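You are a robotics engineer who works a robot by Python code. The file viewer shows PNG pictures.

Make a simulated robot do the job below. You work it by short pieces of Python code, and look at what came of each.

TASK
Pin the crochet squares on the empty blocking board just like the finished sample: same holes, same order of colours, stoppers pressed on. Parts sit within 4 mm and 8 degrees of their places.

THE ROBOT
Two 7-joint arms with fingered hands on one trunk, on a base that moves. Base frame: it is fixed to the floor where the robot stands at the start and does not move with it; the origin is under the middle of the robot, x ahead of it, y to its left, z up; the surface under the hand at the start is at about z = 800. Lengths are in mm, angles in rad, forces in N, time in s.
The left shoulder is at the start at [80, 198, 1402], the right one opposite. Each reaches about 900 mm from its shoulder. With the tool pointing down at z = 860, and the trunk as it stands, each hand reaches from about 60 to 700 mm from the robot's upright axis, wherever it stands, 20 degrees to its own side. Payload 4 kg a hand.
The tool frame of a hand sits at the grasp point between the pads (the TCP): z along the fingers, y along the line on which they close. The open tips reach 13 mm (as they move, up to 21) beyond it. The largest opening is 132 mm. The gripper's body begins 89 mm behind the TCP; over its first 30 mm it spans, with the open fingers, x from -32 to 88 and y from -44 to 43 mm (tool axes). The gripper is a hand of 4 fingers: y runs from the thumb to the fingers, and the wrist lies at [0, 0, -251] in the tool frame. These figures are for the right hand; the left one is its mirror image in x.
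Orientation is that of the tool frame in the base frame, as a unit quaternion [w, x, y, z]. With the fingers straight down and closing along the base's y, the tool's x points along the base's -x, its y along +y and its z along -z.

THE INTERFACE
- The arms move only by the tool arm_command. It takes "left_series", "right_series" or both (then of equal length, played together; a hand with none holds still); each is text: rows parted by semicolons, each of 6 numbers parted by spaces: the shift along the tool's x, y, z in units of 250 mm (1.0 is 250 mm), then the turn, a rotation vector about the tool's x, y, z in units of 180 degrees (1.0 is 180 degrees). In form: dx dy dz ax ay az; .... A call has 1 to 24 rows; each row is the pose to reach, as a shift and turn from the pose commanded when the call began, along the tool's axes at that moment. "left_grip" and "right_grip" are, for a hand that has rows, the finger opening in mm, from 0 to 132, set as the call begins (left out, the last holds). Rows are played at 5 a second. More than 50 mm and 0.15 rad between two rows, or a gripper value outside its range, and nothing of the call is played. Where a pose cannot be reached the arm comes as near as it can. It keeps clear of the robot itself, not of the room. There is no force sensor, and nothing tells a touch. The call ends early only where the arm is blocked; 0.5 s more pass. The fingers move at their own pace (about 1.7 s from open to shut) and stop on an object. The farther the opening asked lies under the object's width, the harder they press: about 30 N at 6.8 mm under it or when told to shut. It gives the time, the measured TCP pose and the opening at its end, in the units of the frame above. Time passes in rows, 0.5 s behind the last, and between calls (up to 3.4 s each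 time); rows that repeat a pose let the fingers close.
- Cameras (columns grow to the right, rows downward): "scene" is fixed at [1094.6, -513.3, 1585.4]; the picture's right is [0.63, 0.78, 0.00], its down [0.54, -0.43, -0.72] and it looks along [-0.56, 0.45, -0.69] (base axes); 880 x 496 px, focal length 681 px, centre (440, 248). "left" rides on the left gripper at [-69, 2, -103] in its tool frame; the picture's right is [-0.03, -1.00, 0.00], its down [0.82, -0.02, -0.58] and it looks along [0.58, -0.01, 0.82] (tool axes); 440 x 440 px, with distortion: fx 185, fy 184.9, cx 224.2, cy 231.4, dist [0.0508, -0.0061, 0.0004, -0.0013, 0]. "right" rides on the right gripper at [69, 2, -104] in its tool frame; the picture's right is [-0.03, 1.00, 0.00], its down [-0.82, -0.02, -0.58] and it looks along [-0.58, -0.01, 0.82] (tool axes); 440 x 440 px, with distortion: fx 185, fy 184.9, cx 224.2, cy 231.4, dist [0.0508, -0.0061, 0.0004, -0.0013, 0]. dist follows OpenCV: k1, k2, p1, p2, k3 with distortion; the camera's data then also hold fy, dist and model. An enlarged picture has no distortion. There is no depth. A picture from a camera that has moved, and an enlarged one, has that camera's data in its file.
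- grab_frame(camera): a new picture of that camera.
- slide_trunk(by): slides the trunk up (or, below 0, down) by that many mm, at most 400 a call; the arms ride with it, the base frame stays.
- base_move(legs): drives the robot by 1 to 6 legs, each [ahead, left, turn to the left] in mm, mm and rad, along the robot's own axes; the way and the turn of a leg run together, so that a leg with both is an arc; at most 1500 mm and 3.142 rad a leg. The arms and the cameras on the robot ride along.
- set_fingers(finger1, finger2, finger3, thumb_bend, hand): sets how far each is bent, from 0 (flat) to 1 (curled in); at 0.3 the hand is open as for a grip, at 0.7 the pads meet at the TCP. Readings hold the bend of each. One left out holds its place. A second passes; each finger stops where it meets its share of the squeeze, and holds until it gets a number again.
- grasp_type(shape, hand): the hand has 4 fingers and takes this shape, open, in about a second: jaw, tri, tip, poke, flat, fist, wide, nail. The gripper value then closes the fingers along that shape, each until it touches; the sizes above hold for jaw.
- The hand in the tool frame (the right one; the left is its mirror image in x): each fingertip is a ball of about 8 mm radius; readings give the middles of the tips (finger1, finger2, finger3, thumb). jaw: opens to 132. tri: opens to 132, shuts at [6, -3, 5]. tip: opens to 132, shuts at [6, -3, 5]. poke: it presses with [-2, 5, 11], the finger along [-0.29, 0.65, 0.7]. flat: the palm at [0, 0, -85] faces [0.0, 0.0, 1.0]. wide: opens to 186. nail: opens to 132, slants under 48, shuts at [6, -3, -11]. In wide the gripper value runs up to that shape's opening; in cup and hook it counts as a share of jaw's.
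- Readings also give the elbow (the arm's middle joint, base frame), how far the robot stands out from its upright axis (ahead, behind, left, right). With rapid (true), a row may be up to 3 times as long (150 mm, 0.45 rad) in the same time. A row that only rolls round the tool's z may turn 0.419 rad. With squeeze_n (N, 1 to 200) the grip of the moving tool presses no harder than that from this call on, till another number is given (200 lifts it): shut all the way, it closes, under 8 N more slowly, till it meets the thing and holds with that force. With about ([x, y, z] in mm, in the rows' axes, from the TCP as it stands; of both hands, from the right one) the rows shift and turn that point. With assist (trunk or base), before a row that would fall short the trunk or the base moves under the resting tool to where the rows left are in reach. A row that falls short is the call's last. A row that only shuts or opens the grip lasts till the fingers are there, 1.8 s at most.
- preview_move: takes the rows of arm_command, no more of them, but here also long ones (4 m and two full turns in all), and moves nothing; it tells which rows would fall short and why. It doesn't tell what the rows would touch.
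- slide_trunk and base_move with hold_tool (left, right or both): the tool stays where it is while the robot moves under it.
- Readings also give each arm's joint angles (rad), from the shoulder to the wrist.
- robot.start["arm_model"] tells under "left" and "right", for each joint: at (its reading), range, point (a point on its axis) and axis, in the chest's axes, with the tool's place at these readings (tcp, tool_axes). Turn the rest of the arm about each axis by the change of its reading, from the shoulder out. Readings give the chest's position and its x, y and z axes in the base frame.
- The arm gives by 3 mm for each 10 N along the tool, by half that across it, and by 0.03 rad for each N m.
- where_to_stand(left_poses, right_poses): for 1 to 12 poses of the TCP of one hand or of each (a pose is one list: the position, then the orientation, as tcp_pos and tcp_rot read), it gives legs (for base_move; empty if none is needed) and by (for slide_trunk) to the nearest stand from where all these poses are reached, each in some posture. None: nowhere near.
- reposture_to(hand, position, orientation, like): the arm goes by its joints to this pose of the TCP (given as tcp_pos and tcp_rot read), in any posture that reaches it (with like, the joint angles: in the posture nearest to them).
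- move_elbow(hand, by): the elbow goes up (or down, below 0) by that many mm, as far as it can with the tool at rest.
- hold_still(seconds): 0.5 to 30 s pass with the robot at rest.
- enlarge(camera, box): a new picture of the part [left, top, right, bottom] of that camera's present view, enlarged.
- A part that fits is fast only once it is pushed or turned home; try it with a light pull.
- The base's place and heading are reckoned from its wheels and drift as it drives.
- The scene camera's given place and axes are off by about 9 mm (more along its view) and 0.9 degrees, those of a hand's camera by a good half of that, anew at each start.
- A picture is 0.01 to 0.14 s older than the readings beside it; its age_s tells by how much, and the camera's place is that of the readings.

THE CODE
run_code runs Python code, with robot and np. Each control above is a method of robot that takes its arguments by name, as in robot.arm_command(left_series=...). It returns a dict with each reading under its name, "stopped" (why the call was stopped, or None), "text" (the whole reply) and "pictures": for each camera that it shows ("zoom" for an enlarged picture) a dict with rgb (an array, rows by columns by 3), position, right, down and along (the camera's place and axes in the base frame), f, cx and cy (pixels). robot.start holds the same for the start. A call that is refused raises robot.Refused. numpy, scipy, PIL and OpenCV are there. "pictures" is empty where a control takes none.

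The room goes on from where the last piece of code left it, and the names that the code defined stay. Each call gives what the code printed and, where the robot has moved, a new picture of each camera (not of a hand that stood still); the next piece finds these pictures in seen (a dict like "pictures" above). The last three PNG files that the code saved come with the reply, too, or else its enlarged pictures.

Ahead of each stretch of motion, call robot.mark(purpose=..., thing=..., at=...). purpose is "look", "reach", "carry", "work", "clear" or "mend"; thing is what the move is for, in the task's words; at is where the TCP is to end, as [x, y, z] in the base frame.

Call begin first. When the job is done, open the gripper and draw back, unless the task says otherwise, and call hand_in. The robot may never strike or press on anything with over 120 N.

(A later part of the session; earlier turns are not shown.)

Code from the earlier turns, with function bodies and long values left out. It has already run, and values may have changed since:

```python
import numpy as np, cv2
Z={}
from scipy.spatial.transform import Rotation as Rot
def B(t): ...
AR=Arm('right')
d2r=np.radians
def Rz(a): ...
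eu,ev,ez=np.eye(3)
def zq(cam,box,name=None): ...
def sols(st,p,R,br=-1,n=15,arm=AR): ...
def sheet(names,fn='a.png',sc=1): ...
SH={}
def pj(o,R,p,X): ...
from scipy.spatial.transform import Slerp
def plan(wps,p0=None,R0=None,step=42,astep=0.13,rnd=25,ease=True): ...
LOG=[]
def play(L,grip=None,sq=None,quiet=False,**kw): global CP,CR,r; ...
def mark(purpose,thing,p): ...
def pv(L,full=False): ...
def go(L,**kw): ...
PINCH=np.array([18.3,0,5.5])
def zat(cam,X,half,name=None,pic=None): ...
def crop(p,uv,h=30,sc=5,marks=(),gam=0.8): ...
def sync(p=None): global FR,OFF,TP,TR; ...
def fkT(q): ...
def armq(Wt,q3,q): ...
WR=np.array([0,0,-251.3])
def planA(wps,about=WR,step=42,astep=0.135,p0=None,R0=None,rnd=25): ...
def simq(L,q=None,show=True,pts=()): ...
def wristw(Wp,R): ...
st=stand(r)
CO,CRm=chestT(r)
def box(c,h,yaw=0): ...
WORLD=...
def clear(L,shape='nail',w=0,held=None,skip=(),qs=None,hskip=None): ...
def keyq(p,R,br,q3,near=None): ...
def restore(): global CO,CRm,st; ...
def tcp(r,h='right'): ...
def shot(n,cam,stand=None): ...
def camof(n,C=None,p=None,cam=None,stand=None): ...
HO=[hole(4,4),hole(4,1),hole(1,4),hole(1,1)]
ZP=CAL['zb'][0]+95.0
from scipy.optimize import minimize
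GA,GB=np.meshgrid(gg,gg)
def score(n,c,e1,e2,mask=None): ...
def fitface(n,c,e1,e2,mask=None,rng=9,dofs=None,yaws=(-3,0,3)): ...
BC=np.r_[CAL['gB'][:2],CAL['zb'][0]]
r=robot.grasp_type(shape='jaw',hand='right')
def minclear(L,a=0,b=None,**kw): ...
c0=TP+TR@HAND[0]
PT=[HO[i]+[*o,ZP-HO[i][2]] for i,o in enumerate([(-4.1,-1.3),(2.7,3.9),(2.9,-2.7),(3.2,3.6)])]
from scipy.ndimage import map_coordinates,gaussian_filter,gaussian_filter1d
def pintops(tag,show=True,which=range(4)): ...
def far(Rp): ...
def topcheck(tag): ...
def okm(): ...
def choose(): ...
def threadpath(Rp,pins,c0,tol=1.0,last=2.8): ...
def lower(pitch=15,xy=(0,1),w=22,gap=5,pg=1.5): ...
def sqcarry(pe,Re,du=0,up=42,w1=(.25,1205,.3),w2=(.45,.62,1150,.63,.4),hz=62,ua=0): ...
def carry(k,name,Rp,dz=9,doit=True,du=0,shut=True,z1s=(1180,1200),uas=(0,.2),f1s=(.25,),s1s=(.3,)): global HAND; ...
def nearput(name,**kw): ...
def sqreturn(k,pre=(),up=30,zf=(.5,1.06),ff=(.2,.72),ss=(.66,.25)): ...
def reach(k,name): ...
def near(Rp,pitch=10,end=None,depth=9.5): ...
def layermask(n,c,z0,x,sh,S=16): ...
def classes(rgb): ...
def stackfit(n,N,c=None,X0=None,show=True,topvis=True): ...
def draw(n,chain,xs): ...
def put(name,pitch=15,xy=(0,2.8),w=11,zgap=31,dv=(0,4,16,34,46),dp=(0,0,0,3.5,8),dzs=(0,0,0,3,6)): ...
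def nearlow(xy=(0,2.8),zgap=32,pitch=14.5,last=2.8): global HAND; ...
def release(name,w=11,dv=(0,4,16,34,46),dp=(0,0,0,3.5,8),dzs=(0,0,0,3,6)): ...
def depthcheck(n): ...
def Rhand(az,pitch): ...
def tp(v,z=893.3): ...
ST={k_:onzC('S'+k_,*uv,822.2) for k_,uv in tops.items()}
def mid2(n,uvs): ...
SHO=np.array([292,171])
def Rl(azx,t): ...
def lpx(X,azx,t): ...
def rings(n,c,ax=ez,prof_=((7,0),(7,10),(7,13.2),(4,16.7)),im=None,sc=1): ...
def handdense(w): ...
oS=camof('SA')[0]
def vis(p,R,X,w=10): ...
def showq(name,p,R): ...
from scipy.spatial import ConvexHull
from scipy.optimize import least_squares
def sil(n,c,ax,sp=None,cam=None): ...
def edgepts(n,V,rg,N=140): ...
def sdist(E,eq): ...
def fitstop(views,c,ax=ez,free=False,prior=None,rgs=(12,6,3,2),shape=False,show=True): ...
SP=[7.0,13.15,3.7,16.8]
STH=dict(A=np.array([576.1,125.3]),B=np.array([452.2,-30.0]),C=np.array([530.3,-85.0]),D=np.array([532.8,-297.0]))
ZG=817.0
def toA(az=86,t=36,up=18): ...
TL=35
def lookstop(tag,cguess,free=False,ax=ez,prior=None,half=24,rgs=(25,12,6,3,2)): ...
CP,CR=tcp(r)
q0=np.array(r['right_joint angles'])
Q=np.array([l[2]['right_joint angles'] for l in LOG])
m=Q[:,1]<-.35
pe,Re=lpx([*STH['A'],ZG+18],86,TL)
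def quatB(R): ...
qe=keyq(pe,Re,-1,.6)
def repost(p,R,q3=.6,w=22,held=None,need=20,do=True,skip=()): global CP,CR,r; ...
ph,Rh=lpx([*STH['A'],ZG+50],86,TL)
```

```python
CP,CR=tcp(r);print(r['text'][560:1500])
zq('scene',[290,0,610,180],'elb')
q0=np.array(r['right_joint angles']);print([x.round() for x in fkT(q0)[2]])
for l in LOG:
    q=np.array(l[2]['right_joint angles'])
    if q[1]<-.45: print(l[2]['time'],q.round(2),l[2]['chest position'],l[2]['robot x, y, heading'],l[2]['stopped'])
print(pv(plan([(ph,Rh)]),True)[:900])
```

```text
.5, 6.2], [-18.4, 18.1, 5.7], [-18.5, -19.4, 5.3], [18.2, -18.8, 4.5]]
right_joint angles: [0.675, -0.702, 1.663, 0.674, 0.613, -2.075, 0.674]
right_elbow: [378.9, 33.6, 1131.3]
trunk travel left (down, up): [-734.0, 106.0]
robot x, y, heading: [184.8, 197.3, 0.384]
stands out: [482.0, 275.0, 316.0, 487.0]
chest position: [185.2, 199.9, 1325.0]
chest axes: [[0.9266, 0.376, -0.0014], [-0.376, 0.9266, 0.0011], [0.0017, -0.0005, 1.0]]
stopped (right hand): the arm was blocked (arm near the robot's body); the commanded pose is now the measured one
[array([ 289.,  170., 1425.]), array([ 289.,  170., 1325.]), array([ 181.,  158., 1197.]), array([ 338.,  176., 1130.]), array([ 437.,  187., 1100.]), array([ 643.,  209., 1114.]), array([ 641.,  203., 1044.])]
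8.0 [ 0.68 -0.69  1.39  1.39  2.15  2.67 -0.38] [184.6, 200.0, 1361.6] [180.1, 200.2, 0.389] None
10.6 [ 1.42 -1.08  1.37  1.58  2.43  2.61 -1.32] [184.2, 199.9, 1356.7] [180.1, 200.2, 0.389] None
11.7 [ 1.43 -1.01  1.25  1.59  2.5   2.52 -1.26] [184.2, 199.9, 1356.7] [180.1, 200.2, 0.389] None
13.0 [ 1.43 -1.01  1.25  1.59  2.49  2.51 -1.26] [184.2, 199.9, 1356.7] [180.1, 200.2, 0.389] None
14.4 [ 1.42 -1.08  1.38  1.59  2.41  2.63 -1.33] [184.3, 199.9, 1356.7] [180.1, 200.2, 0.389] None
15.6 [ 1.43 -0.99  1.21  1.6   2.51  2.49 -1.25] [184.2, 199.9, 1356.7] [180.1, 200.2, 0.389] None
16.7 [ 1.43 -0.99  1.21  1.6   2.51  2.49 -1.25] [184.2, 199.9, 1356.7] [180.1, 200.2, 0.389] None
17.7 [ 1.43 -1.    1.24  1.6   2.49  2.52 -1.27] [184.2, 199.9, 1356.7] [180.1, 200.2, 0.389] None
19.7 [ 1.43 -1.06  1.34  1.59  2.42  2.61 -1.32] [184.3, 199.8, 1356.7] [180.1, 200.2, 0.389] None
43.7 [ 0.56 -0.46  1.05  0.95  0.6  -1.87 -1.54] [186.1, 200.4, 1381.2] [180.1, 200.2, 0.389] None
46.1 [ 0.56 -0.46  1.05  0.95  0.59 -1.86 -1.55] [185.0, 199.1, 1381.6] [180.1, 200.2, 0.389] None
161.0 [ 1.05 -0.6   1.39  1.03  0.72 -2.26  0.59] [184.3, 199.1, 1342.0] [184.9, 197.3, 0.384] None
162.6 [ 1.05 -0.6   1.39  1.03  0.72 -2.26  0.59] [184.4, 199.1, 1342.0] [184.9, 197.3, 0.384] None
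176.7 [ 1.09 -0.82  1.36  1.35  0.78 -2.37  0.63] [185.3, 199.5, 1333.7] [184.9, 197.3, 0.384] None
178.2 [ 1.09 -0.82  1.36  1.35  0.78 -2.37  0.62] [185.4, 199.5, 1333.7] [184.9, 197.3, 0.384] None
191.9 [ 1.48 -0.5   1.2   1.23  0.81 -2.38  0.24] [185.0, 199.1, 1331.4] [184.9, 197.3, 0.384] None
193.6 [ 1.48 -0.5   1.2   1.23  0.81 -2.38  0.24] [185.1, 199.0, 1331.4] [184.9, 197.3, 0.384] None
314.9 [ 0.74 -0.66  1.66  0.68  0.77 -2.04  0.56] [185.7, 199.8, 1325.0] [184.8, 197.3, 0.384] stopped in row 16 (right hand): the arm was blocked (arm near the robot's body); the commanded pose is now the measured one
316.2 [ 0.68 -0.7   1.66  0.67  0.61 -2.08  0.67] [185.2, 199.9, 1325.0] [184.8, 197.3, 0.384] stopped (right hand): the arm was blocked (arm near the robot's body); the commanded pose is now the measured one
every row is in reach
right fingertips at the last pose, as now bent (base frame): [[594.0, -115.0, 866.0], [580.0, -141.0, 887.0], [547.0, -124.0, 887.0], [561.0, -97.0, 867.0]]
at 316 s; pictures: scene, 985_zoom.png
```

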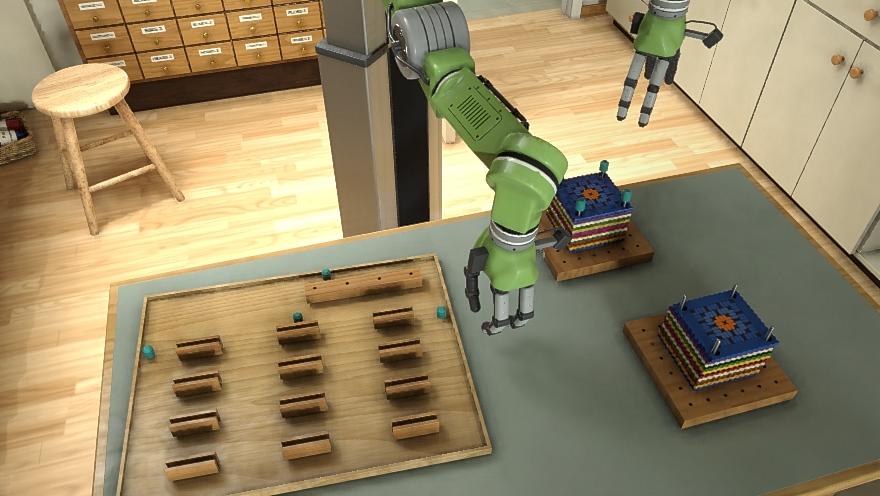

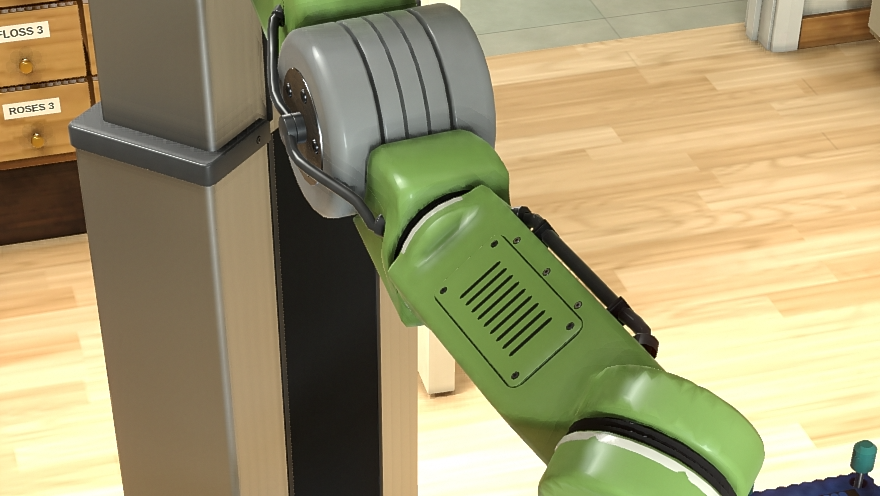

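```python
def ahead(q): return 80-168*np.sin(-q[1])*np.cos(q[0])
pg,Rg=lpx([*STH['A'],ZG],86,TL);ph,Rh=lpx([*STH['A'],ZG+20],86,TL)
Lh=planA([(*wristw((ph+Rh@WR)+[20,-18,42],Rl(86,TL-12)),30),(ph,Rh)],step=45,astep=.14)
print(minclear(Lh,shape='jaw',w=22),len(Lh))
for q3 in (1.2,1.0,.8,.6,.4):
    W=fkT(q0)[2][5];qq=q0.copy()
    for x3 in np.linspace(q0[2],q3,12):
        for _ in range(3):
            qq=armq(fkT(AR.ik(CRm.T@(CP-CO),CRm.T@CR,qq)[0])[2][5],x3,qq);qq=AR.ik(CRm.T@(CP-CO),CRm.T@CR,qq)[0]
    Q=np.array(simq(Lh+[(pg,Rg)],q=qq,show=False));print(qq.round(2),'elbow dz %.0f'%(fkT(qq)[2][3][2]-fkT(q0)[2][3][2]),'->',Q[-1].round(2),'ahead min %.0f q6 max %.2f'%(min(ahead(q) for q in Q),np.abs(Q[:,5]).max()))
```

```text
(10, 'stA') 6
[ 0.67 -0.5   1.2   1.12  0.81 -2.39  0.86] elbow dz -58 -> [ 0.5  -0.63  1.06  1.22  0.26 -2.32  1.11] ahead min -11 q6 max 2.40
[ 0.67 -0.4   1.    1.29  0.9  -2.52  0.95] elbow dz -78 -> [ 0.5  -0.52  0.82  1.41  0.32 -2.42  1.14] ahead min 4 q6 max 2.53
[ 0.67 -0.3   0.8   1.44  1.01 -2.65  1.05] elbow dz -95 -> [ 0.5  -0.39  0.58  1.59  0.39 -2.52  1.18] ahead min 20 q6 max 2.66
[ 0.67 -0.2   0.61  1.58  1.13 -2.79  1.17] elbow dz -109 -> [ 0.5  -0.25  0.31  1.76  0.45 -2.61  1.22] ahead min 39 q6 max 2.80
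[ 0.67 -0.18  0.56  1.62  1.16 -2.83  1.2 ] elbow dz -112 -> [ 0.5  -0.22  0.25  1.8   0.46 -2.63  1.23] ahead min 43 q6 max 2.83
at 316 s; pictures: none, as the robot has not moved
```

```python
mark('mend','stopper',CP)
r=robot.move_elbow(hand='right',by=-92);LOG.append((CP,CR,r));restore();q=np.array(r['right_joint angles']);pm,Rm=tcp(r)
print(r['time'],r['stopped'],q,r['chest position'],pm-CP,r['right_elbow'])
Q=np.array(simq(Lh+[(pg,Rg)],show=False));am=min(ahead(q) for q in Q);print(Q[-1],am,np.abs(Q[:,5]).max())
if not r['stopped'] and am>10 and np.abs(Q[:,5]).max()<2.76:
    mark('reach','stopper',Lh[-1][0]);go(Lh,grip=22);restore()
    cA,_=lookstop('s1',[*STH['A'],805.5],prior=lambda c:[(c[2]-805.5)*.3]);print('pinch now',TP+TR@PINCH,OFF);sheet(fitstop.ims,'a.png')
    pintops('P1');topcheck('d1s')
```

```text
317.4 None [ 0.67 -0.7   1.66  0.67  0.61 -2.07  0.67] [184.7, 200.2, 1325.0] [-0.25  0.33  0.5 ] [378.9, 33.6, 1131.3]
[ 0.5  -0.83  1.51  0.79  0.13 -2.08  1.06] -32.76294555347866 2.136214464984922
at 317 s; pictures: scene
```

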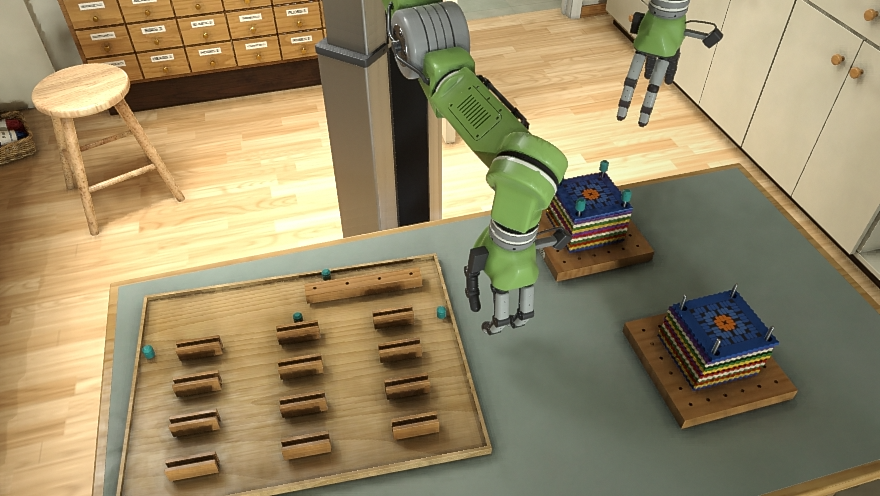

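```python
print(r['text'])
```

```text
time: 317.4
left_tcp_pos: [524.8, 386.6, 972.2]
left_tcp_rot: [-0.001, -0.192, 0.981, 0.0]
left_gripper_width: 131.9
left_shape: jaw
left_bend: [0.3, 0.3, 0.3, 0.3]
left_fingertips: [[-17.5, 73.9, 5.5], [18.0, 73.6, 5.3], [17.1, -74.3, 4.7], [-17.5, -73.7, 5.3]]
left_joint angles: [-0.463, -0.623, 1.522, 1.164, 1.829, 2.878, -2.421]
left_elbow: [240.8, 410.3, 1114.1]
right_tcp_pos: [657.8, -72.7, 863.7]
right_tcp_rot: [0.006, 0.795, 0.605, -0.05]
right_gripper_width: 20.8
right_shape: jaw
right_bend: [0.63, 0.64, 0.63, 0.63]
right_fingertips: [[18.0, 19.5, 6.2], [-18.4, 18.1, 5.7], [-18.5, -19.4, 5.3], [18.2, -18.8, 4.5]]
right_joint angles: [0.674, -0.702, 1.663, 0.674, 0.614, -2.073, 0.674]
right_elbow: [378.9, 33.6, 1131.3]
trunk travel left (down, up): [-734.0, 106.0]
robot x, y, heading: [184.9, 197.3, 0.384]
stands out: [482.0, 275.0, 317.0, 487.0]
chest position: [184.7, 200.2, 1325.0]
chest axes: [[0.9266, 0.376, -0.0012], [-0.376, 0.9266, 0.0007], [0.0014, -0.0002, 1.0]]
at 317 s; pictures: none, as the robot has not moved
```

```python
PINM=np.array([-18.3,0,5.5])
def lpm(X,azw,t): R=Rl(azw+180,-t);return np.array(X,float)-R@PINM,R
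for t in (12,16,20,25):
    p,R=lpm([*ST['A'][:2],ZG],-94,t);c=min(clear([(p,R)],shape='jaw',w=w_,skip=('stA','tray'))[0] for w_ in (21,12))
    ph,Rh=lpm([*STH['A'],ZG+20],-94,t);Lh=planA([(*wristw((ph+Rh@WR)+[25,0,30],Rh),30),(ph,Rh)],step=45,astep=.14)
    Q=np.array(simq(Lh+[(p,R)],show=False));print(t,c,(p+R@WR).round(),Q[-1].round(2),'ahead',[int(ahead(q)) for q in Q],minclear(Lh,shape='jaw',w=22))
i=0;X0=np.array([*HO[i][:2],ZP+3]);s=np.cross(ez,oS-X0);s/=np.linalg.norm(s);f=np.cross(s,ez)
for t in (12,16,20,25):
    for az in (-130,-120,-110,-100,-90,-80,-70):
        p,R=lpm(X0+[0,0,11.5],az,t)
        v=vis(p,R,[X0+[0,0,16.7],X0+s*7+[0,0,13],X0-s*7+[0,0,13],X0+f*7,X0+(f+s)*5,X0+(f-s)*5,X0-[0,0,3],X0-[0,0,14]],w=11)
        print('  ',t,az,v.round(0),int(np.linalg.norm((p+R@WR)[:2]-SHO)),len(sols(st,p+[0,0,25],R,-1,30)))
```

```text
12 (5, 'rimL') [ 572.   92. 1072.] [ 1.05 -0.92  1.51  1.    0.86 -1.99  0.46] ahead [-2, 1, 9, 13, 13, 13] (10, 'stA')
16 (5, 'rimL') [ 570.   74. 1069.] [ 1.11 -0.9   1.5   0.98  0.94 -2.02  0.43] ahead [-2, 0, 8, 17, 20, 20, 21] (10, 'stA')
20 (5, 'rimL') [ 569.   57. 1065.] [ 1.17 -0.88  1.51  0.94  1.02 -2.05  0.39] ahead [-1, 2, 11, 22, 28, 28, 29] (10, 'stA')
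25 (5, 'rimL') [ 568.   36. 1057.] [ 1.23 -0.84  1.5   0.88  1.12 -2.1   0.36] ahead [-1, 2, 10, 21, 31, 37, 37, 38] (10, 'stA')
   12 -130 [-8. -4. -2. -3. -6. -0. -5.  1.] 572 20
   12 -120 [-2. -7.  5. -1. -5.  3. -2.  3.] 574 19
   12 -110 [ 5.  0.  9.  1. -3.  5.  0.  5.] 577 19
   12 -100 [ 6. -0. 10.  3. -1.  7.  2.  7.] 582 18
   12 -90 [ 6. -1. 11.  5.  1.  9.  4.  9.] 587 18
   12 -80 [ 6. -1. 12.  7.  3. 10.  6. 11.] 592 17
   12 -70 [ 7. -1.  7.  9.  4.  9.  7. 12.] 598 16
   16 -130 [-6. -1. -5. -4. -6. -2. -6. -0.] 555 22
   16 -120 [-6. -8.  1. -1. -5.  3. -2.  3.] 558 21
   16 -110 [ 1. -3.  8.  1. -3.  5.  0.  5.] 564 21
   16 -100 [ 6. -0. 10.  3. -1.  7.  2.  7.] 570 20
   16 -90 [ 6. -1. 11.  5.  1.  9.  4.  9.] 578 19
   16 -80 [ 6. -1. 12.  7.  3. 10.  6. 11.] 586 18
   16 -70 [ 7. -1.  7.  9.  4.  9.  7. 12.] 595 16
   20 -130 [-3.  2. -8. -5. -5. -4. -8. -1.] 538 23
   20 -120 [-9. -5. -2. -1. -6.  2. -3.  2.] 543 23
   20 -110 [-3. -7.  4.  1. -3.  5. -0.  5.] 550 22
   20 -100 [ 5. -0. 10.  3. -1.  7.  2.  7.] 559 21
   20 -90 [ 6. -1. 11.  5.  1.  9.  4.  9.] 570 20
   20 -80 [ 6. -1. 12.  7.  3. 10.  6. 11.] 581 18
   20 -70 [ 7. -1.  6.  9.  4.  9.  7. 12.] 593 17
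   25 -130 [ 1.  2. -5. -6. -5. -7. -8. -1.] 518 25
   25 -120 [-6. -2. -6. -4. -7. -1. -6. -0.] 525 24
   25 -110 [-7. -9. -1.  1. -3.  5. -0.  5.] 535 23
   25 -100 [-1. -4.  6.  3. -1.  7.  2.  7.] 547 22
   25 -90 [ 6. -1. 11.  5.  1.  9.  4.  9.] 560 21
   25 -80 [ 6. -1. 12.  7.  3. 10.  6. 11.] 575 19
   25 -70 [ 7. -1.  5.  9.  4.  9.  7. 12.] 591 17
at 317 s; pictures: none, as the robot has not moved
```

```python
TA=20;ph,Rh=lpm([*STH['A'],ZG+20],-94,TA);W0=CP+CR@WR;We=ph+Rh@WR
Rm_=Slerp([0,1],Rot.from_matrix([CR,Rh]))(.5).as_matrix()
Lh=planA([(*wristw([630,115,1118],Rm_),50),(ph,Rh)],step=40,astep=.13)
Q=np.array(simq(Lh,show=False));print([int(ahead(q)) for q in Q],[p.round() for p,R in Lh],minclear(Lh,shape='jaw',w=22))
assert minclear(Lh,shape='jaw',w=22)[0]>=8
mark('reach','stopper',Lh[-1][0]);go(Lh,grip=22);restore()
cA,_=lookstop('s1',[*STH['A'],805.5],prior=lambda c:[(c[2]-805.5)*.3]);print('pinch now',TP+TR@PINM,OFF);sheet(fitstop.ims,'a.png')
pintops('P1');topcheck('d1s')
```

```text
[0, 7, 14, 22, 27] [array([632., 174., 864.]), array([625., 156., 865.]), array([608., 146., 860.]), array([587., 142., 852.]), array([577., 141., 848.])] (10, 'stA')
t 318.5 stop stopped in row 1 (right hand): the arm was blocked (arm near the robot's body); the commanded pose is now the measured one cmd [577.17 140.58 848.43] err [58.63 45.95 15.27] ang [-437.93   37.74  204.69] w 20.8 q [ 0.67 -0.7   1.66  0.67  0.61 -2.07  0.67]
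time: 318.5
left_tcp_pos: [524.8, 386.7, 972.2]
left_tcp_rot: [-0.001, -0.192, 0.981, 0.0]
left_gripper_width: 131.9
left_shape: jaw
left_bend: [0.3, 0.3, 0.3, 0.3]
left_fingertips: [[-17.5, 73.9, 5.5], [18.0, 73.6, 5.3], [17.1, -74.3, 4.7], [-17.5, -73.7, 5.3]]
left_joint angles: [-0.463, -0.623, 1.522, 1.164, 1.829, 2.878, -2.421]
left_elbow: [240.8, 410.3, 1114.1]
right_tcp_pos: [657.8, -72.6, 863.7]
right_tcp_rot: [0.006, 0.795, 0.605, -0.05]
right_gripper_width: 20.8
right_shape: jaw
right_bend: [0.63, 0.64, 0.63, 0.63]
right_fingertips: [[18.0, 19.5, 6.2], [-18.4, 18.1, 5.7], [-18.5, -19.4, 5.3], [18.2, -18.8, 4.5]]
right_joint angles: [0.674, -0.702, 1.663, 0.674, 0.614, -2.073, 0.674
Traceback (most recent call last):
  File "code196", line 6, in <module>
    mark('reach','stopper',Lh[-1][0]);go(Lh,grip=22);restore()
                                      ~~^^^^^^^^^^^^
  File "code31", line 12, in go
    return play(L,**kw)
  File "code26", line 40, in play
    if r['stopped'] or np.linalg.norm(p-CP)>8: print(r['text'][:700]);raise RuntimeError('stopped')
                                                                      ^^^^^^^^^^^^^^^^^^^^^^^^^^^^^
RuntimeError: stopped
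at 318 s; pictures: scene
```

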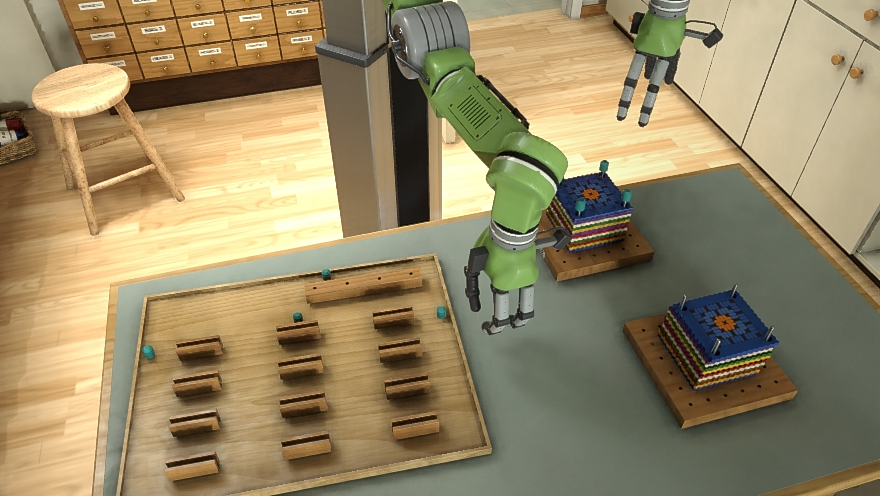

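```python
CP,CR=tcp(r);restore()
def hous(q): d=168*np.sin(-q[1]);return int(80-d*np.cos(q[0])),int(-198+d*np.sin(q[0]))
TA=22;ph,Rh=lpm([*STH['A'],ZG+20],-94,TA);W0=CP+CR@WR;We=ph+Rh@WR;sl=Slerp([0,1],Rot.from_matrix([CR,Rh]))
Lh=planA([(*wristw([712,205,1122],sl(.12).as_matrix()),35),(*wristw([660,85,1120],sl(.65).as_matrix()),50),(ph,Rh)],step=38,astep=.13)
Q=np.array(simq(Lh,show=False));print([hous(q) for q in Q],[p.round() for p,R in Lh],minclear(Lh,shape='jaw',w=22))
assert minclear(Lh,shape='jaw',w=22)[0]>=8
mark('mend','stopper',Lh[-1][0]);go(Lh,grip=22);restore()
cA,_=lookstop('s1',[*STH['A'],805.5],prior=lambda c:[(c[2]-805.5)*.3]);print('pinch now',TP+TR@PINM,OFF);sheet(fitstop.ims,'a.png')
pintops('P1');topcheck('d1s')
```

```text
[(10, -141), (34, -157), (30, -142), (28, -121), (27, -99), (28, -81), (31, -73)] [array([658., 190., 866.]), array([692., 186., 870.]), array([681., 169., 871.]), array([658., 149., 871.]), array([624., 140., 863.]), array([591., 140., 853.]), array([577., 140., 849.])] (9, 'stA')
t 321.0 stop None cmd [577.14 140.17 848.95] err [-3.   -1.23  0.35] ang [ 0.9  -0.43  0.4 ] w 20.8 q [ 1.21 -0.96  1.68  0.83  1.06 -2.07  0.36]
fit [575.65 125.34 805.96] tilt [-0. -0.] [(108, 0.18)] 
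pinch now [572.21 124.63 837.98] [-3.92 -0.68  1.  ]
pin tops [([-0.7, 2.2], 0.95), ([0.3, 2.4], 0.97), ([-0.4, 0.3], 0.96), ([-0.1, 0.3], 0.93)]
top square 12 off [1.5 3. ] yaw 1.1 score 0.95
at 321 s; pictures: scene, right, a.png, pins.png
```

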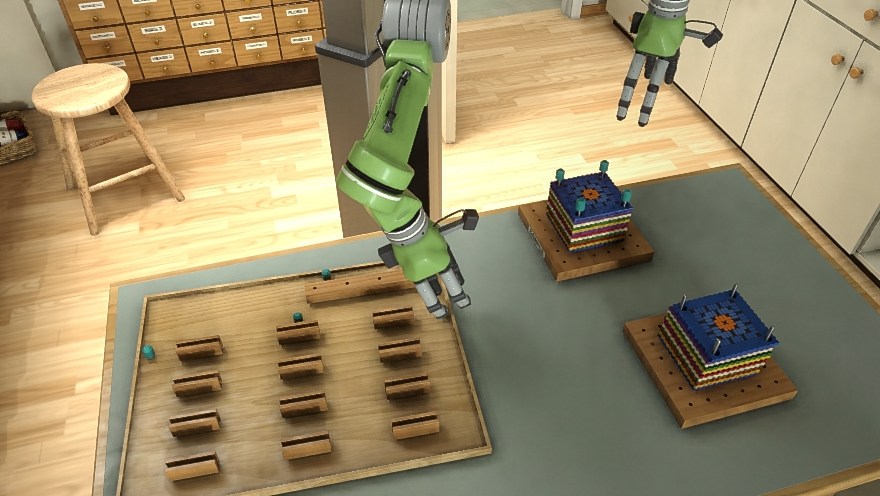

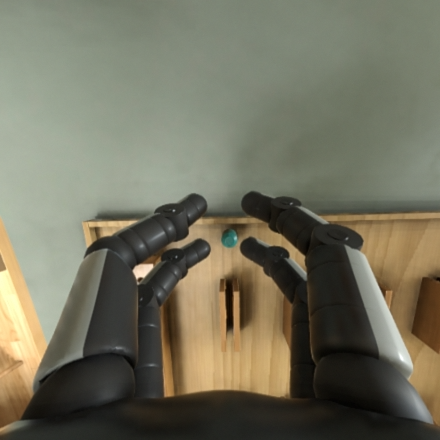

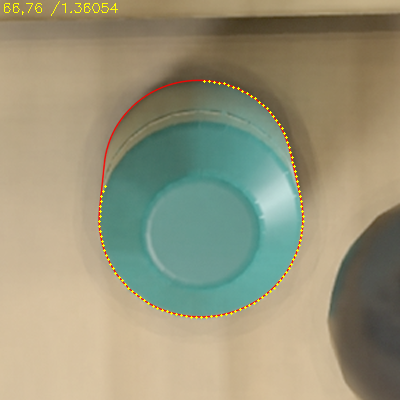

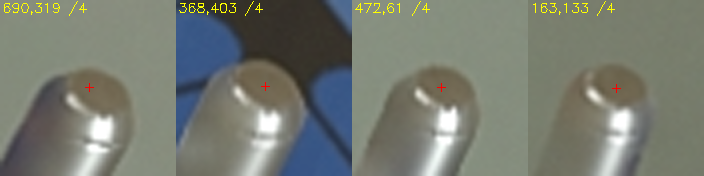

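```python
def gapstop(c,pin): 
    d=c+[0,0,11.5]-(TP+TR@pin);print('stopper grip point minus pinch',d.round(2),'in tool',(TR.T@d).round(2));return d
d=gapstop(cA,PINM)
L=[(CP+np.r_[d[:2]*.5*f,(d[2]+6.5)*f],CR) for f in (.6,1)];mark('reach','stopper',L[-1][0]-[0,0,6.5]);go(L)
cA,_=lookstop('s1',cA,prior=lambda c:[(c[2]-805.5)*.3]);d=gapstop(cA,PINM);print(OFF);sheet(fitstop.ims,'a.png')
```

```text
stopper grip point minus pinch [  3.44   0.71 -20.52] in tool [-6.83  3.36 19.38]
t 321.9 stop None cmd [578.86 140.52 834.93] err [-2.08 -2.43  0.57] ang [ 0.9  -0.43  0.4 ] w 20.8 q [ 1.21 -0.91  1.63  0.81  1.04 -2.04  0.33]
fit [575.61 126.31 805.63] tilt [-0. -0.] [(106, 0.21)] 
stopper grip point minus pinch [ 0.32  1.9  -6.34] in tool [-0.59  0.19  6.6 ]
[-2.58 -1.22  0.47]
at 322 s; pictures: scene, right, a.png
```

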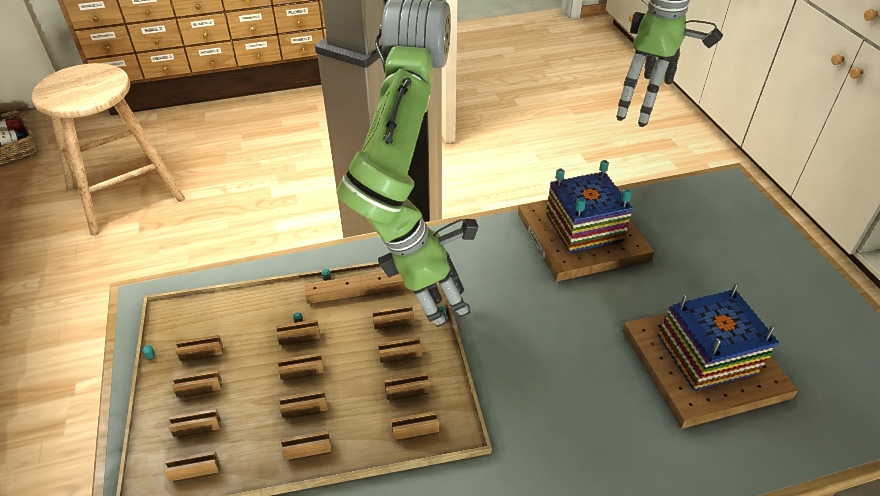

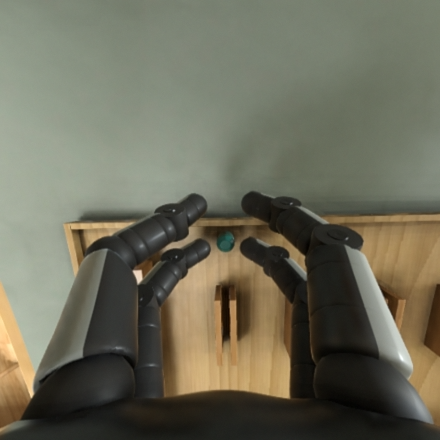

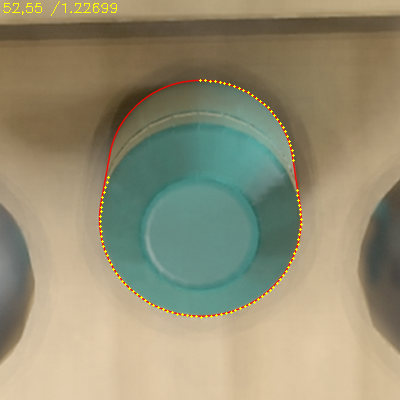

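```python
L=[(CP+np.r_[d[:2]*.85,d[2]*f],CR) for f in (.6,1)];go(L)
cA,_=lookstop('s1',cA,prior=lambda c:[(c[2]-805.5)*.3]);d=gapstop(cA,PINM);ims=fitstop.ims
if np.abs(d[:2]).max()<1.5 and abs(d[2])<1.6:
    play([(CP,CR)]*2,grip=0,sq=10);print(r['right_fingertips'])
    cA,axA=lookstop('s2',cA,free=True,rgs=(8,4,2));d=gapstop(cA,PINM);ims+=fitstop.ims
sheet(ims,'a.png')
```

```text
t 322.7 stop None cmd [579.14 142.13 828.59] err [ 0.21 -2.41  0.11] ang [ 0.9  -0.43  0.4 ] w 20.8 q [ 1.2  -0.9   1.61  0.8   1.03 -2.01  0.33]
fit [576.87 125.02 806.16] tilt [-0. -0.] [(95, 0.18)] 
stopper grip point minus pinch [-0.55 -0.13  1.21] in tool [ 0.3  -0.54 -1.18]
t 324.2 stop None cmd [579.14 142.13 828.59] err [ 0.3  -2.37  0.21] ang [ 0.9  -0.43  0.4 ] w 3.4 q [ 1.2  -0.9   1.61  0.8   1.03 -2.01  0.33]
[[17.1, 4.0, 3.8], [-18.3, 11.6, 4.7], [-18.2, -13.1, 4.0], [17.9, -5.9, 4.1]]
fit [578.01 121.19 794.35] tilt [-15.7  -3.8] [(42, 0.26)] 
stopper grip point minus pinch [  0.49  -3.91 -10.72] in tool [-7.61  0.75  8.48]
at 324 s; pictures: scene, right, a.png
```

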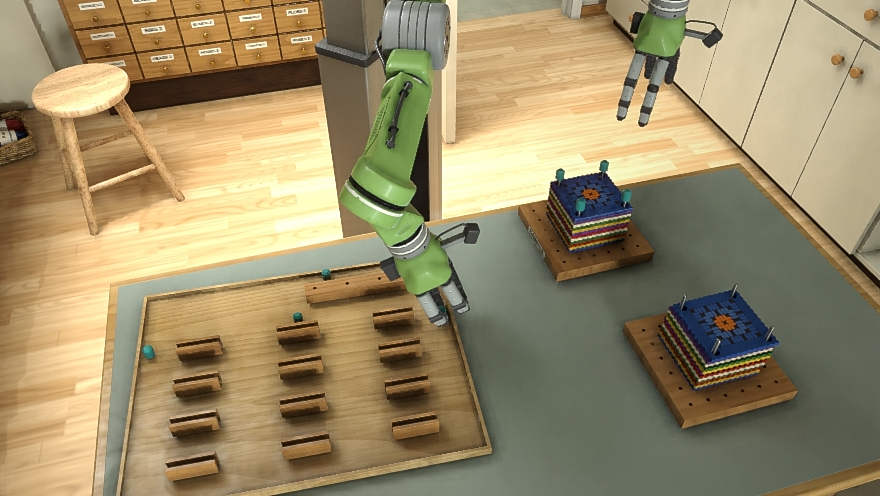

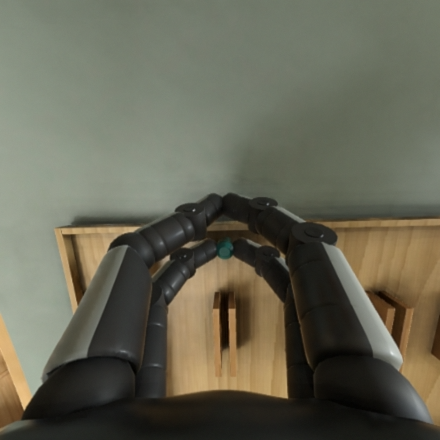

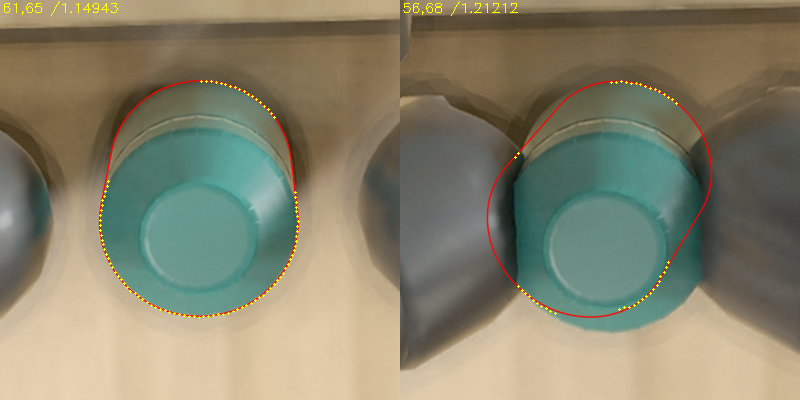

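```python
def ringuv(n,c,ax,rr,h,cam=None,N=60):
    e1=np.cross(ax,[.3,1,.1]);e1/=np.linalg.norm(e1);e2=np.cross(ax,e1);a=np.linspace(0,2*np.pi,N,endpoint=False)[:,None]
    uv=pj(*(cam or camof(n)),Z[n],c+ax*h+rr*(np.cos(a)*e1+np.sin(a)*e2));hh=ConvexHull(uv);return uv[hh.vertices],hh.equations
def edgepts(n,V,rg,N=140,kind='sil',occ=None):
    Vc=np.vstack([V,V[:1]]);s=np.r_[0,np.cumsum(np.linalg.norm(np.diff(Vc,axis=0),axis=1))];t=np.linspace(0,s[-1],N,endpoint=False)
    f=lambda t:np.stack([np.interp(t%s[-1],s,Vc[:,k]) for k in (0,1)],1);P=f(t);T_=f(t+1)-f(t-1);T_/=np.linalg.norm(T_,axis=1)[:,None];Nn=np.stack([T_[:,1],-T_[:,0]],1)
    if ((P-V.mean(0))*Nn).sum()<0: Nn=-Nn
    d=np.arange(-rg-3,rg+3.01,.25);g=np.sqrt(Z[n]['rgb'].astype(float)+4);X=P[:,None]+d[None,:,None]*Nn[:,None]-.5
    pr=np.mean([np.stack([map_coordinates(g[...,k],[X[...,1]+o*T_[:,1:2],X[...,0]+o*T_[:,0:1]],order=1,mode='nearest') for k in range(3)],-1) for o in (-1,0,1)],0)
    G=gaussian_filter1d(pr,3,axis=1,order=1);teal=np.clip(-(G[...,1]-G[...,0]),0,None)*(kind=='sil');m=(np.linalg.norm(G,axis=2)*.5+teal)*(np.abs(d)<=rg)*np.exp(-.5*(d/rg)**2);i=m.argmax(1);k=np.arange(N)
    ins=pr[k,np.maximum(i-10,0)];ok=(m[k,i]>(.04 if kind=='sil' else .015))&(ins[:,1]>ins[:,0]*.975)&(ins[:,1]>ins[:,2]*.9)
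    if occ is not None and len(occ): ok&=(np.linalg.norm(P[:,None]-occ[None,:,:2],axis=2)-occ[None,:,2]).min(1)>0
    return (P+d[i][:,None]*Nn)[ok]
def handballs(tips):
    S=[]
    for tp_ in tips:
        sx=np.sign(tp_[0])*18;sy=np.sign(tp_[1]);e=abs(tp_[1])-8
        C_=[np.array([sx,sy*(y+e*k),z,rr]) for (y,z,rr),k in zip([(8,4.7,8.1),(21,-6.5,8.6),(42,-32,9.5),(35,-85,11)],(1,.9,.5,0))]
        for a,b in zip(C_[:-1],C_[1:]):
            for t in np.linspace(0,1,9): S.append(a+(b-a)*t)
    return np.array(S)
def occl(n,cam,c,hp,margin):
    o,R=cam or camof(n);H=handballs(r['right_fingertips']);C_=hp[0]+H[:,:3]@hp[1].T;dd=(C_-o)@R[:,2];m=(dd>25)&(dd<(c-o)@R[:,2]+12)
    return np.c_[pj(o,R,Z[n],C_[m]),(H[m,3]+margin)*Z[n]['f']/dd[m]]
def fitstop(views,c,ax=ez,tilt=0,prior=None,rgs=(12,6,3,2),hp=None,show=True,top=True):
    """views: [(name,cam or None)]; tilt: its allowed spread in degrees; returns the bottom's centre and the axis"""
    ax0=np.array(ax,float);e1=np.cross(ax0,[.3,1,.1]);e1/=np.linalg.norm(e1);e2=np.cross(ax0,e1);x=np.r_[c,0,0].astype(float)
    def par(x):
        a=ax0+e1*x[3]/57.3+e2*x[4]/57.3;return x[:3],a/np.linalg.norm(a)
    for rg in rgs:
        E=[];F=[];RG=[]
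        for n,cam in views:
            oc=occl(n,cam,x[:3],hp,.5 if SH[n][0]=='right' else 1.2) if hp else None;V=sil(n,*par(x),None,cam)[0];g=max(1.5,rg*min(1,np.ptp(V,axis=0).max()/200));RG.append(g)
            E.append(edgepts(n,V,g,occ=oc));F.append(edgepts(n,ringuv(n,*par(x),SP[2],SP[3],cam)[0],g,50,'top',oc) if top else np.zeros((0,2)))
        def res(x):
            o=[]
            for (n,cam),e,f,g in zip(views,E,F,RG):
                d=np.r_[sdist(e,sil(n,*par(x),None,cam)[1]),np.zeros(len(f))]
                if len(f)>8: q=sdist(f,ringuv(n,*par(x),SP[2],SP[3],cam)[1]);d[len(e):]=q-q.mean()*(len(f)>35)
                s=max(.5,g/4);o.append(np.sign(d)*np.sqrt(np.log1p((d/s)**2)))
            return np.r_[np.concatenate(o),x[3:5]*(3/tilt if tilt else 50),np.array(prior(x[:3]))*3 if prior else []]
        x=least_squares(res,x,method='lm').x
    c,ax=par(x);ims=[];inf=[]
    for (n,cam),e,f in zip(views,E,F):
        V,eq=sil(n,c,ax,None,cam);d=sdist(e,eq);inf.append((len(e),len(f),round(float(np.median(np.abs(d))),2)));m=V.mean(0);h=int(np.ptp(V,axis=0).max()*.95);sc=400/(2*h);im=crop(Z[n],m,h,sc,gam=.6);x0=np.round(m)-h
        for VV in (V,ringuv(n,c,ax,SP[2],SP[3],cam)[0]): cv2.polylines(im,[np.round((VV-x0)*sc*16-8).astype(np.int32)],True,(255,0,0),1,cv2.LINE_AA,4)
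        for q in np.vstack([e,f]): cv2.circle(im,tuple(np.round((q-x0)*sc).astype(int).tolist()),1,(255,255,0),-1)
        ims.append(im)
    fitstop.ims=ims
    if show: print('fit',c.round(2),'tilt',np.degrees(ax[:2]).round(1),inf)
    return c,ax
c1,_=fitstop([('s1',None)],[576.87,125.02,806.16],rgs=(4,2));ims=fitstop.ims
c2,a2=fitstop([('s2',None)],c1,tilt=5,prior=lambda c:(c-c1)/.7,rgs=(8,4,2),hp=(TP,TR));ims+=fitstop.ims;sheet(ims,'a.png')
SIH=(TR.T@(c2-TP),TR.T@a2);print(SIH);gapstop(c2,PINM)
```

```text
fit [576.87 125.03 806.18] tilt [-0. -0.] [(109, 50, 0.19)]
fit [577.65 124.41 807.59] tilt [-2.6  1.3] [(59, 50, 0.29)]
(array([-22.31,   0.18,  13.56]), array([ 0.39, -0.05, -0.92]))
stopper grip point minus pinch [ 0.13 -0.7   2.52] in tool [ 0.31  0.18 -2.59]
at 324 s; pictures: a.png
```

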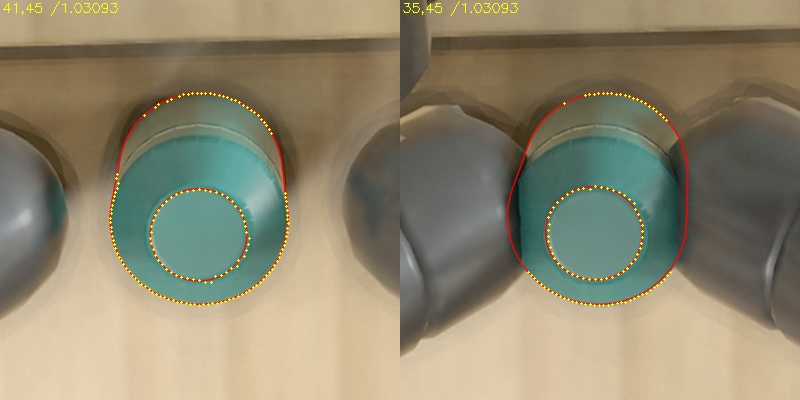

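```python
def stop2tcp(c,R0,ax=ez):
    """tool pose that holds the stopper's bottom at c with its axis along ax, nearest to R0"""
    a=R0@SIH[1];w=np.cross(a,ax);R=Rot.from_rotvec(w/max(np.linalg.norm(w),1e-9)*np.arcsin(np.linalg.norm(w))).as_matrix()@R0;return np.array(c,float)-R@SIH[0],R
def heldpts(): return np.array([[*(SIH[0]+SIH[1]*h),7] for h in (5,11)])
for i in range(4): WORLD['bp%d'%i]=box([*HO[i][:2],870],[4,4,48],0)
WORLD.pop('stA',None)
pe,Re=stop2tcp(PT[0]+[0,0,21],Rl(-85+180,-TA));sl=Slerp([0,1],Rot.from_matrix([CR,Re]))
L=[(CP+[0,0,7],CR)]+plan([(CP+[4,0,34],CR,18),(np.array([700,275,945]),sl(.5).as_matrix(),80),(pe+[-12,-30,26],Re,25),(pe,Re)],p0=CP+[0,0,7],step=45)
Q=np.array(simq(L,show=False));print([hous(q) for q in Q],Q[-1],len(L));c=minclear(L,2,shape='jaw',w=9,held=heldpts());print(c,pv(L))
assert c[0]>=12 and c[2]>=12 and min(hous(q)[0] for q in Q)>=24
mark('carry','stopper',L[-1][0]);go(L);restore()
sync();c0=TP+TR@SIH[0];zat('scene',c0+[0,0,-5],41,'t1s');zat('right',c0,24,'t1r',pic=FR);zq('right',[70,90,380,400],'t1w');shot('t1w','right')
```

```text
[(30, -75), (29, -76), (21, -89), (17, -105), (19, -124), (27, -143), (39, -162), (55, -180), (75, -195), (99, -208), (125, -219), (155, -228), (174, -232), (181, -233)] [ 0.34  0.7   0.72  0.21  0.98 -1.85  0.96] 14
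(23, 'bp0', 19, 'bp0') every row is in reach
Traceback (most recent call last):
  File "code201", line 10, in <module>
    assert c[0]>=12 and c[2]>=12 and min(hous(q)[0] for q in Q)>=24
           ^^^^^^^^^^^^^^^^^^^^^^^^^^^^^^^^^^^^^^^^^^^^^^^^^^^^^^^^
AssertionError
at 324 s; pictures: scene
```

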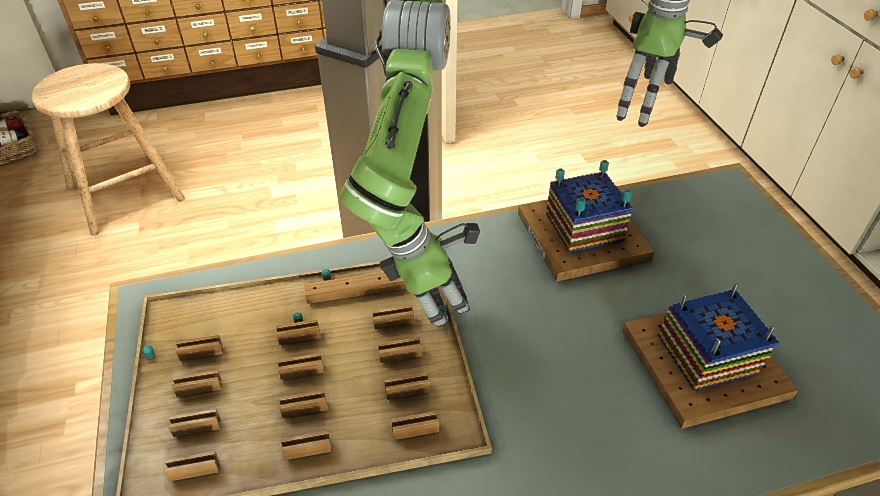

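```python
L=[(CP+[0,0,7],CR)]+plan([(CP+[6,0,32],CR,16),(np.array([715,215,925]),sl(.4).as_matrix(),90),(pe+[-8,-34,26],Re,25),(pe,Re)],p0=CP+[0,0,7],step=45)
Q=np.array(simq(L,show=False));print([hous(q) for q in Q],Q[-1],len(L));c=minclear(L,2,shape='jaw',w=9,held=heldpts());print(c,pv(L))
assert c[0]>=12 and c[2]>=12 and min(hous(q)[0] for q in Q)>=26
mark('carry','stopper',L[-1][0]);go(L);restore()
sync();c0=TP+TR@SIH[0];zat('scene',c0+[0,0,-5],41,'t1s');zat('right',c0,24,'t1r',pic=FR);zq('right',[70,90,380,400],'t1w');shot('t1w','right')
```

```text
[(30, -75), (29, -77), (26, -96), (29, -118), (37, -141), (47, -161), (59, -178), (71, -190), (87, -202), (107, -213), (131, -223), (158, -230), (175, -233), (182, -233)] [ 0.34  0.7   0.74  0.18  0.97 -1.84  0.95] 14
(23, 'bp0', 19, 'bp0') every row is in reach
t 327.5 stop None cmd [797.56 520.54 959.79] err [ 1.33 -0.58 -1.09] ang [-1.56  0.69  2.09] w 3.3 q [ 0.34  0.69  0.79  0.12  0.97 -1.82  0.93]
at 327 s; pictures: scene, right, 1019_zoom.png, 1020_zoom.png, 1021_zoom.png
```

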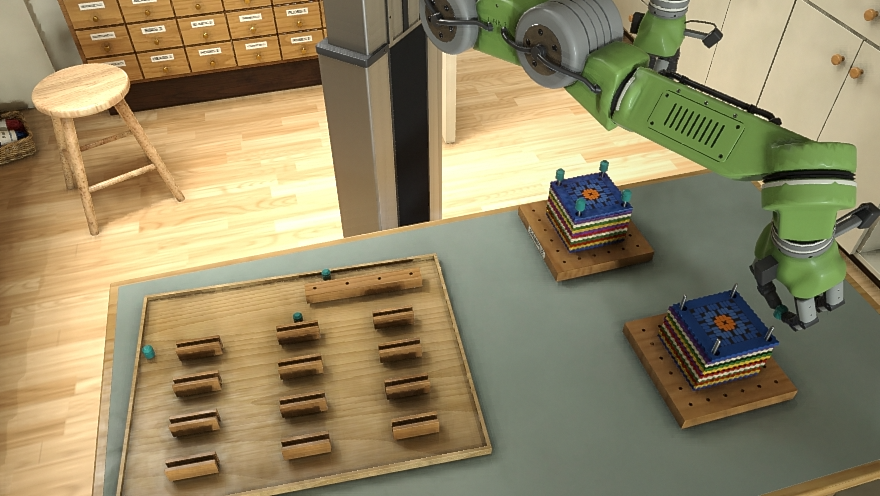

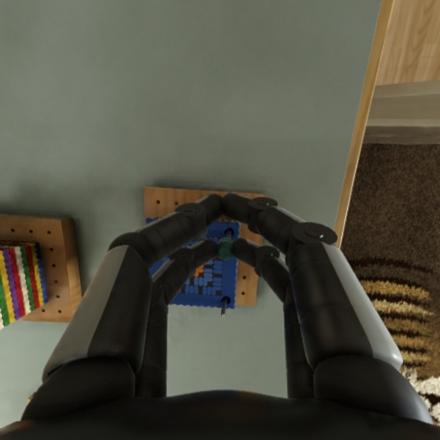

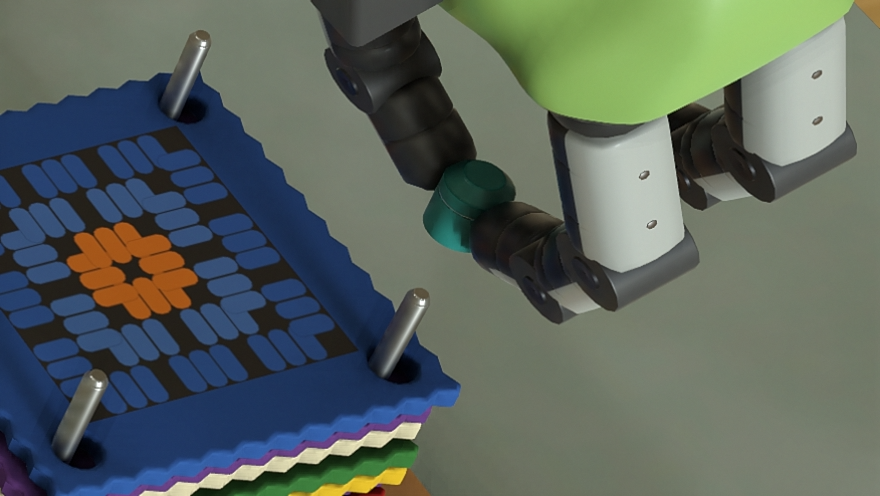

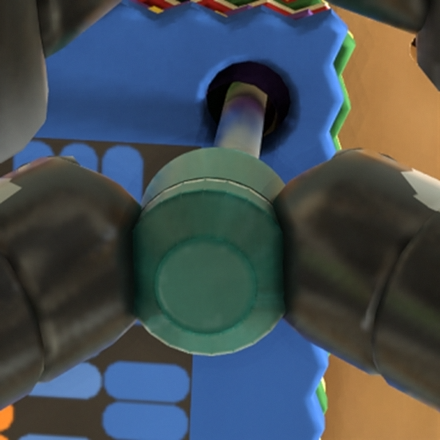

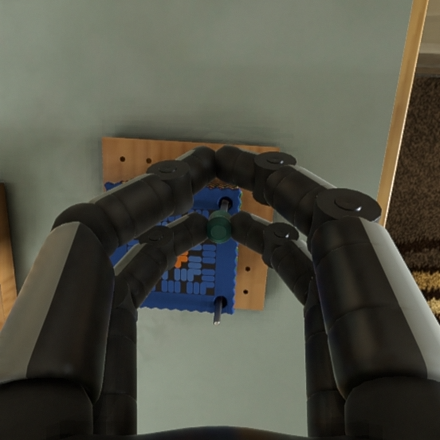

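```python
TOPC=fitface('d1s',BC+[0,0,72],eu,ev)[:3];print(TOPC[0]-BC)
def platemask(n,c,e1,e2,extra=()):
    X=(c+GA[...,None]*e1+GB[...,None]*e2).reshape(-1,3);uv=pj(*camof(n),Z[n],X);oc=occl(n,None,c,(TP,TR),2.0);o,R=camof(n)
    for x,rr in extra: oc=np.vstack([oc,[*pj(o,R,Z[n],x)[0],rr*Z[n]['f']/((x-o)@R[:,2])]])
    ok=(np.linalg.norm(uv[:,None]-oc[None,:,:2],axis=2)-oc[None,:,2]).min(1)>0;h,w=Z[n]['rgb'].shape[:2]
    return (ok&(uv[:,0]>4)&(uv[:,0]<w-4)&(uv[:,1]>4)&(uv[:,1]<h-4)).reshape(GA.shape)
def register(n,extra=(),x0=None):
    """shift (and yaw) that brings the hand camera into the scene camera's frame"""
    c,e1,e2=TOPC;m=platemask(n,c,e1,e2,extra)
    def par(x): Q=Rz(d2r(x[3]));return c+x[:3],Q@e1,Q@e2
    best=max(((score(n,*par(np.array([a,b,0,0.])),m),a,b) for a in np.arange(-5,5.1,1) for b in np.arange(-5,5.1,1)))
    s_=minimize(lambda x:-score(n,*par(x),m)+.002*(x[2]/1.5)**2,[best[1],best[2],0,0],method='Nelder-Mead',options=dict(initial_simplex=np.array([best[1],best[2],0,0])+np.vstack([np.zeros(4),np.diag([.5,.5,1,.5])]),xatol=.02,fatol=1e-5));x=s_.x
    print('register',x.round(2),'score %.2f'%-s_.fun,'share %.2f'%m[(abs(GA)<32)&(abs(GB)<32)].mean());Q=Rz(-d2r(x[3]))
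    return (lambda X:c+Q@(X-c-x[:3])),Q
zat('right',TOPC[0]+[12,0,0],52,'t1p',pic=FR)
f_,Q_=register('t1p',[(c0+[0,0,8],11)]);o,R=camof('t1r');camr=(f_(o),Q_@R);hp=(f_(TP),Q_@TR)
c1,a1=fitstop([('t1r',camr)],f_(c0),Q_@TR@SIH[1],tilt=3,prior=lambda c:(c-f_(c0))/1.,rgs=(10,5,2),hp=hp)
c2,a2=fitstop([('t1r',camr),('t1s',None)],c1,a1,tilt=4,prior=lambda c:(c-c1)/3.,rgs=(10,5,2),hp=hp);sheet(fitstop.ims+['t1p'],'a.png')
print('stopper minus pin',c2-PT[0],OFF,'in hand',hp[1].T@(c2-hp[0]),SIH[0])
```

```text
[ 1.52  3.05 72.  ]
register [-0.73 -0.98 -1.39  0.32] score 0.87 share 0.33
fit [798.71 505.71 939.62] tilt [ 0.2 -1.3] [(75, 50, 0.17)]
fit [798.73 505.77 939.79] tilt [ 0.2 -1.5] [(75, 50, 0.18), (71, 37, 0.07)]
stopper minus pin [ 0.66  0.41 22.24] [-0.37 -0.31 -0.74] in hand [-22.12   0.28  13.  ] [-22.31   0.18  13.56]
at 327 s; pictures: a.png
```

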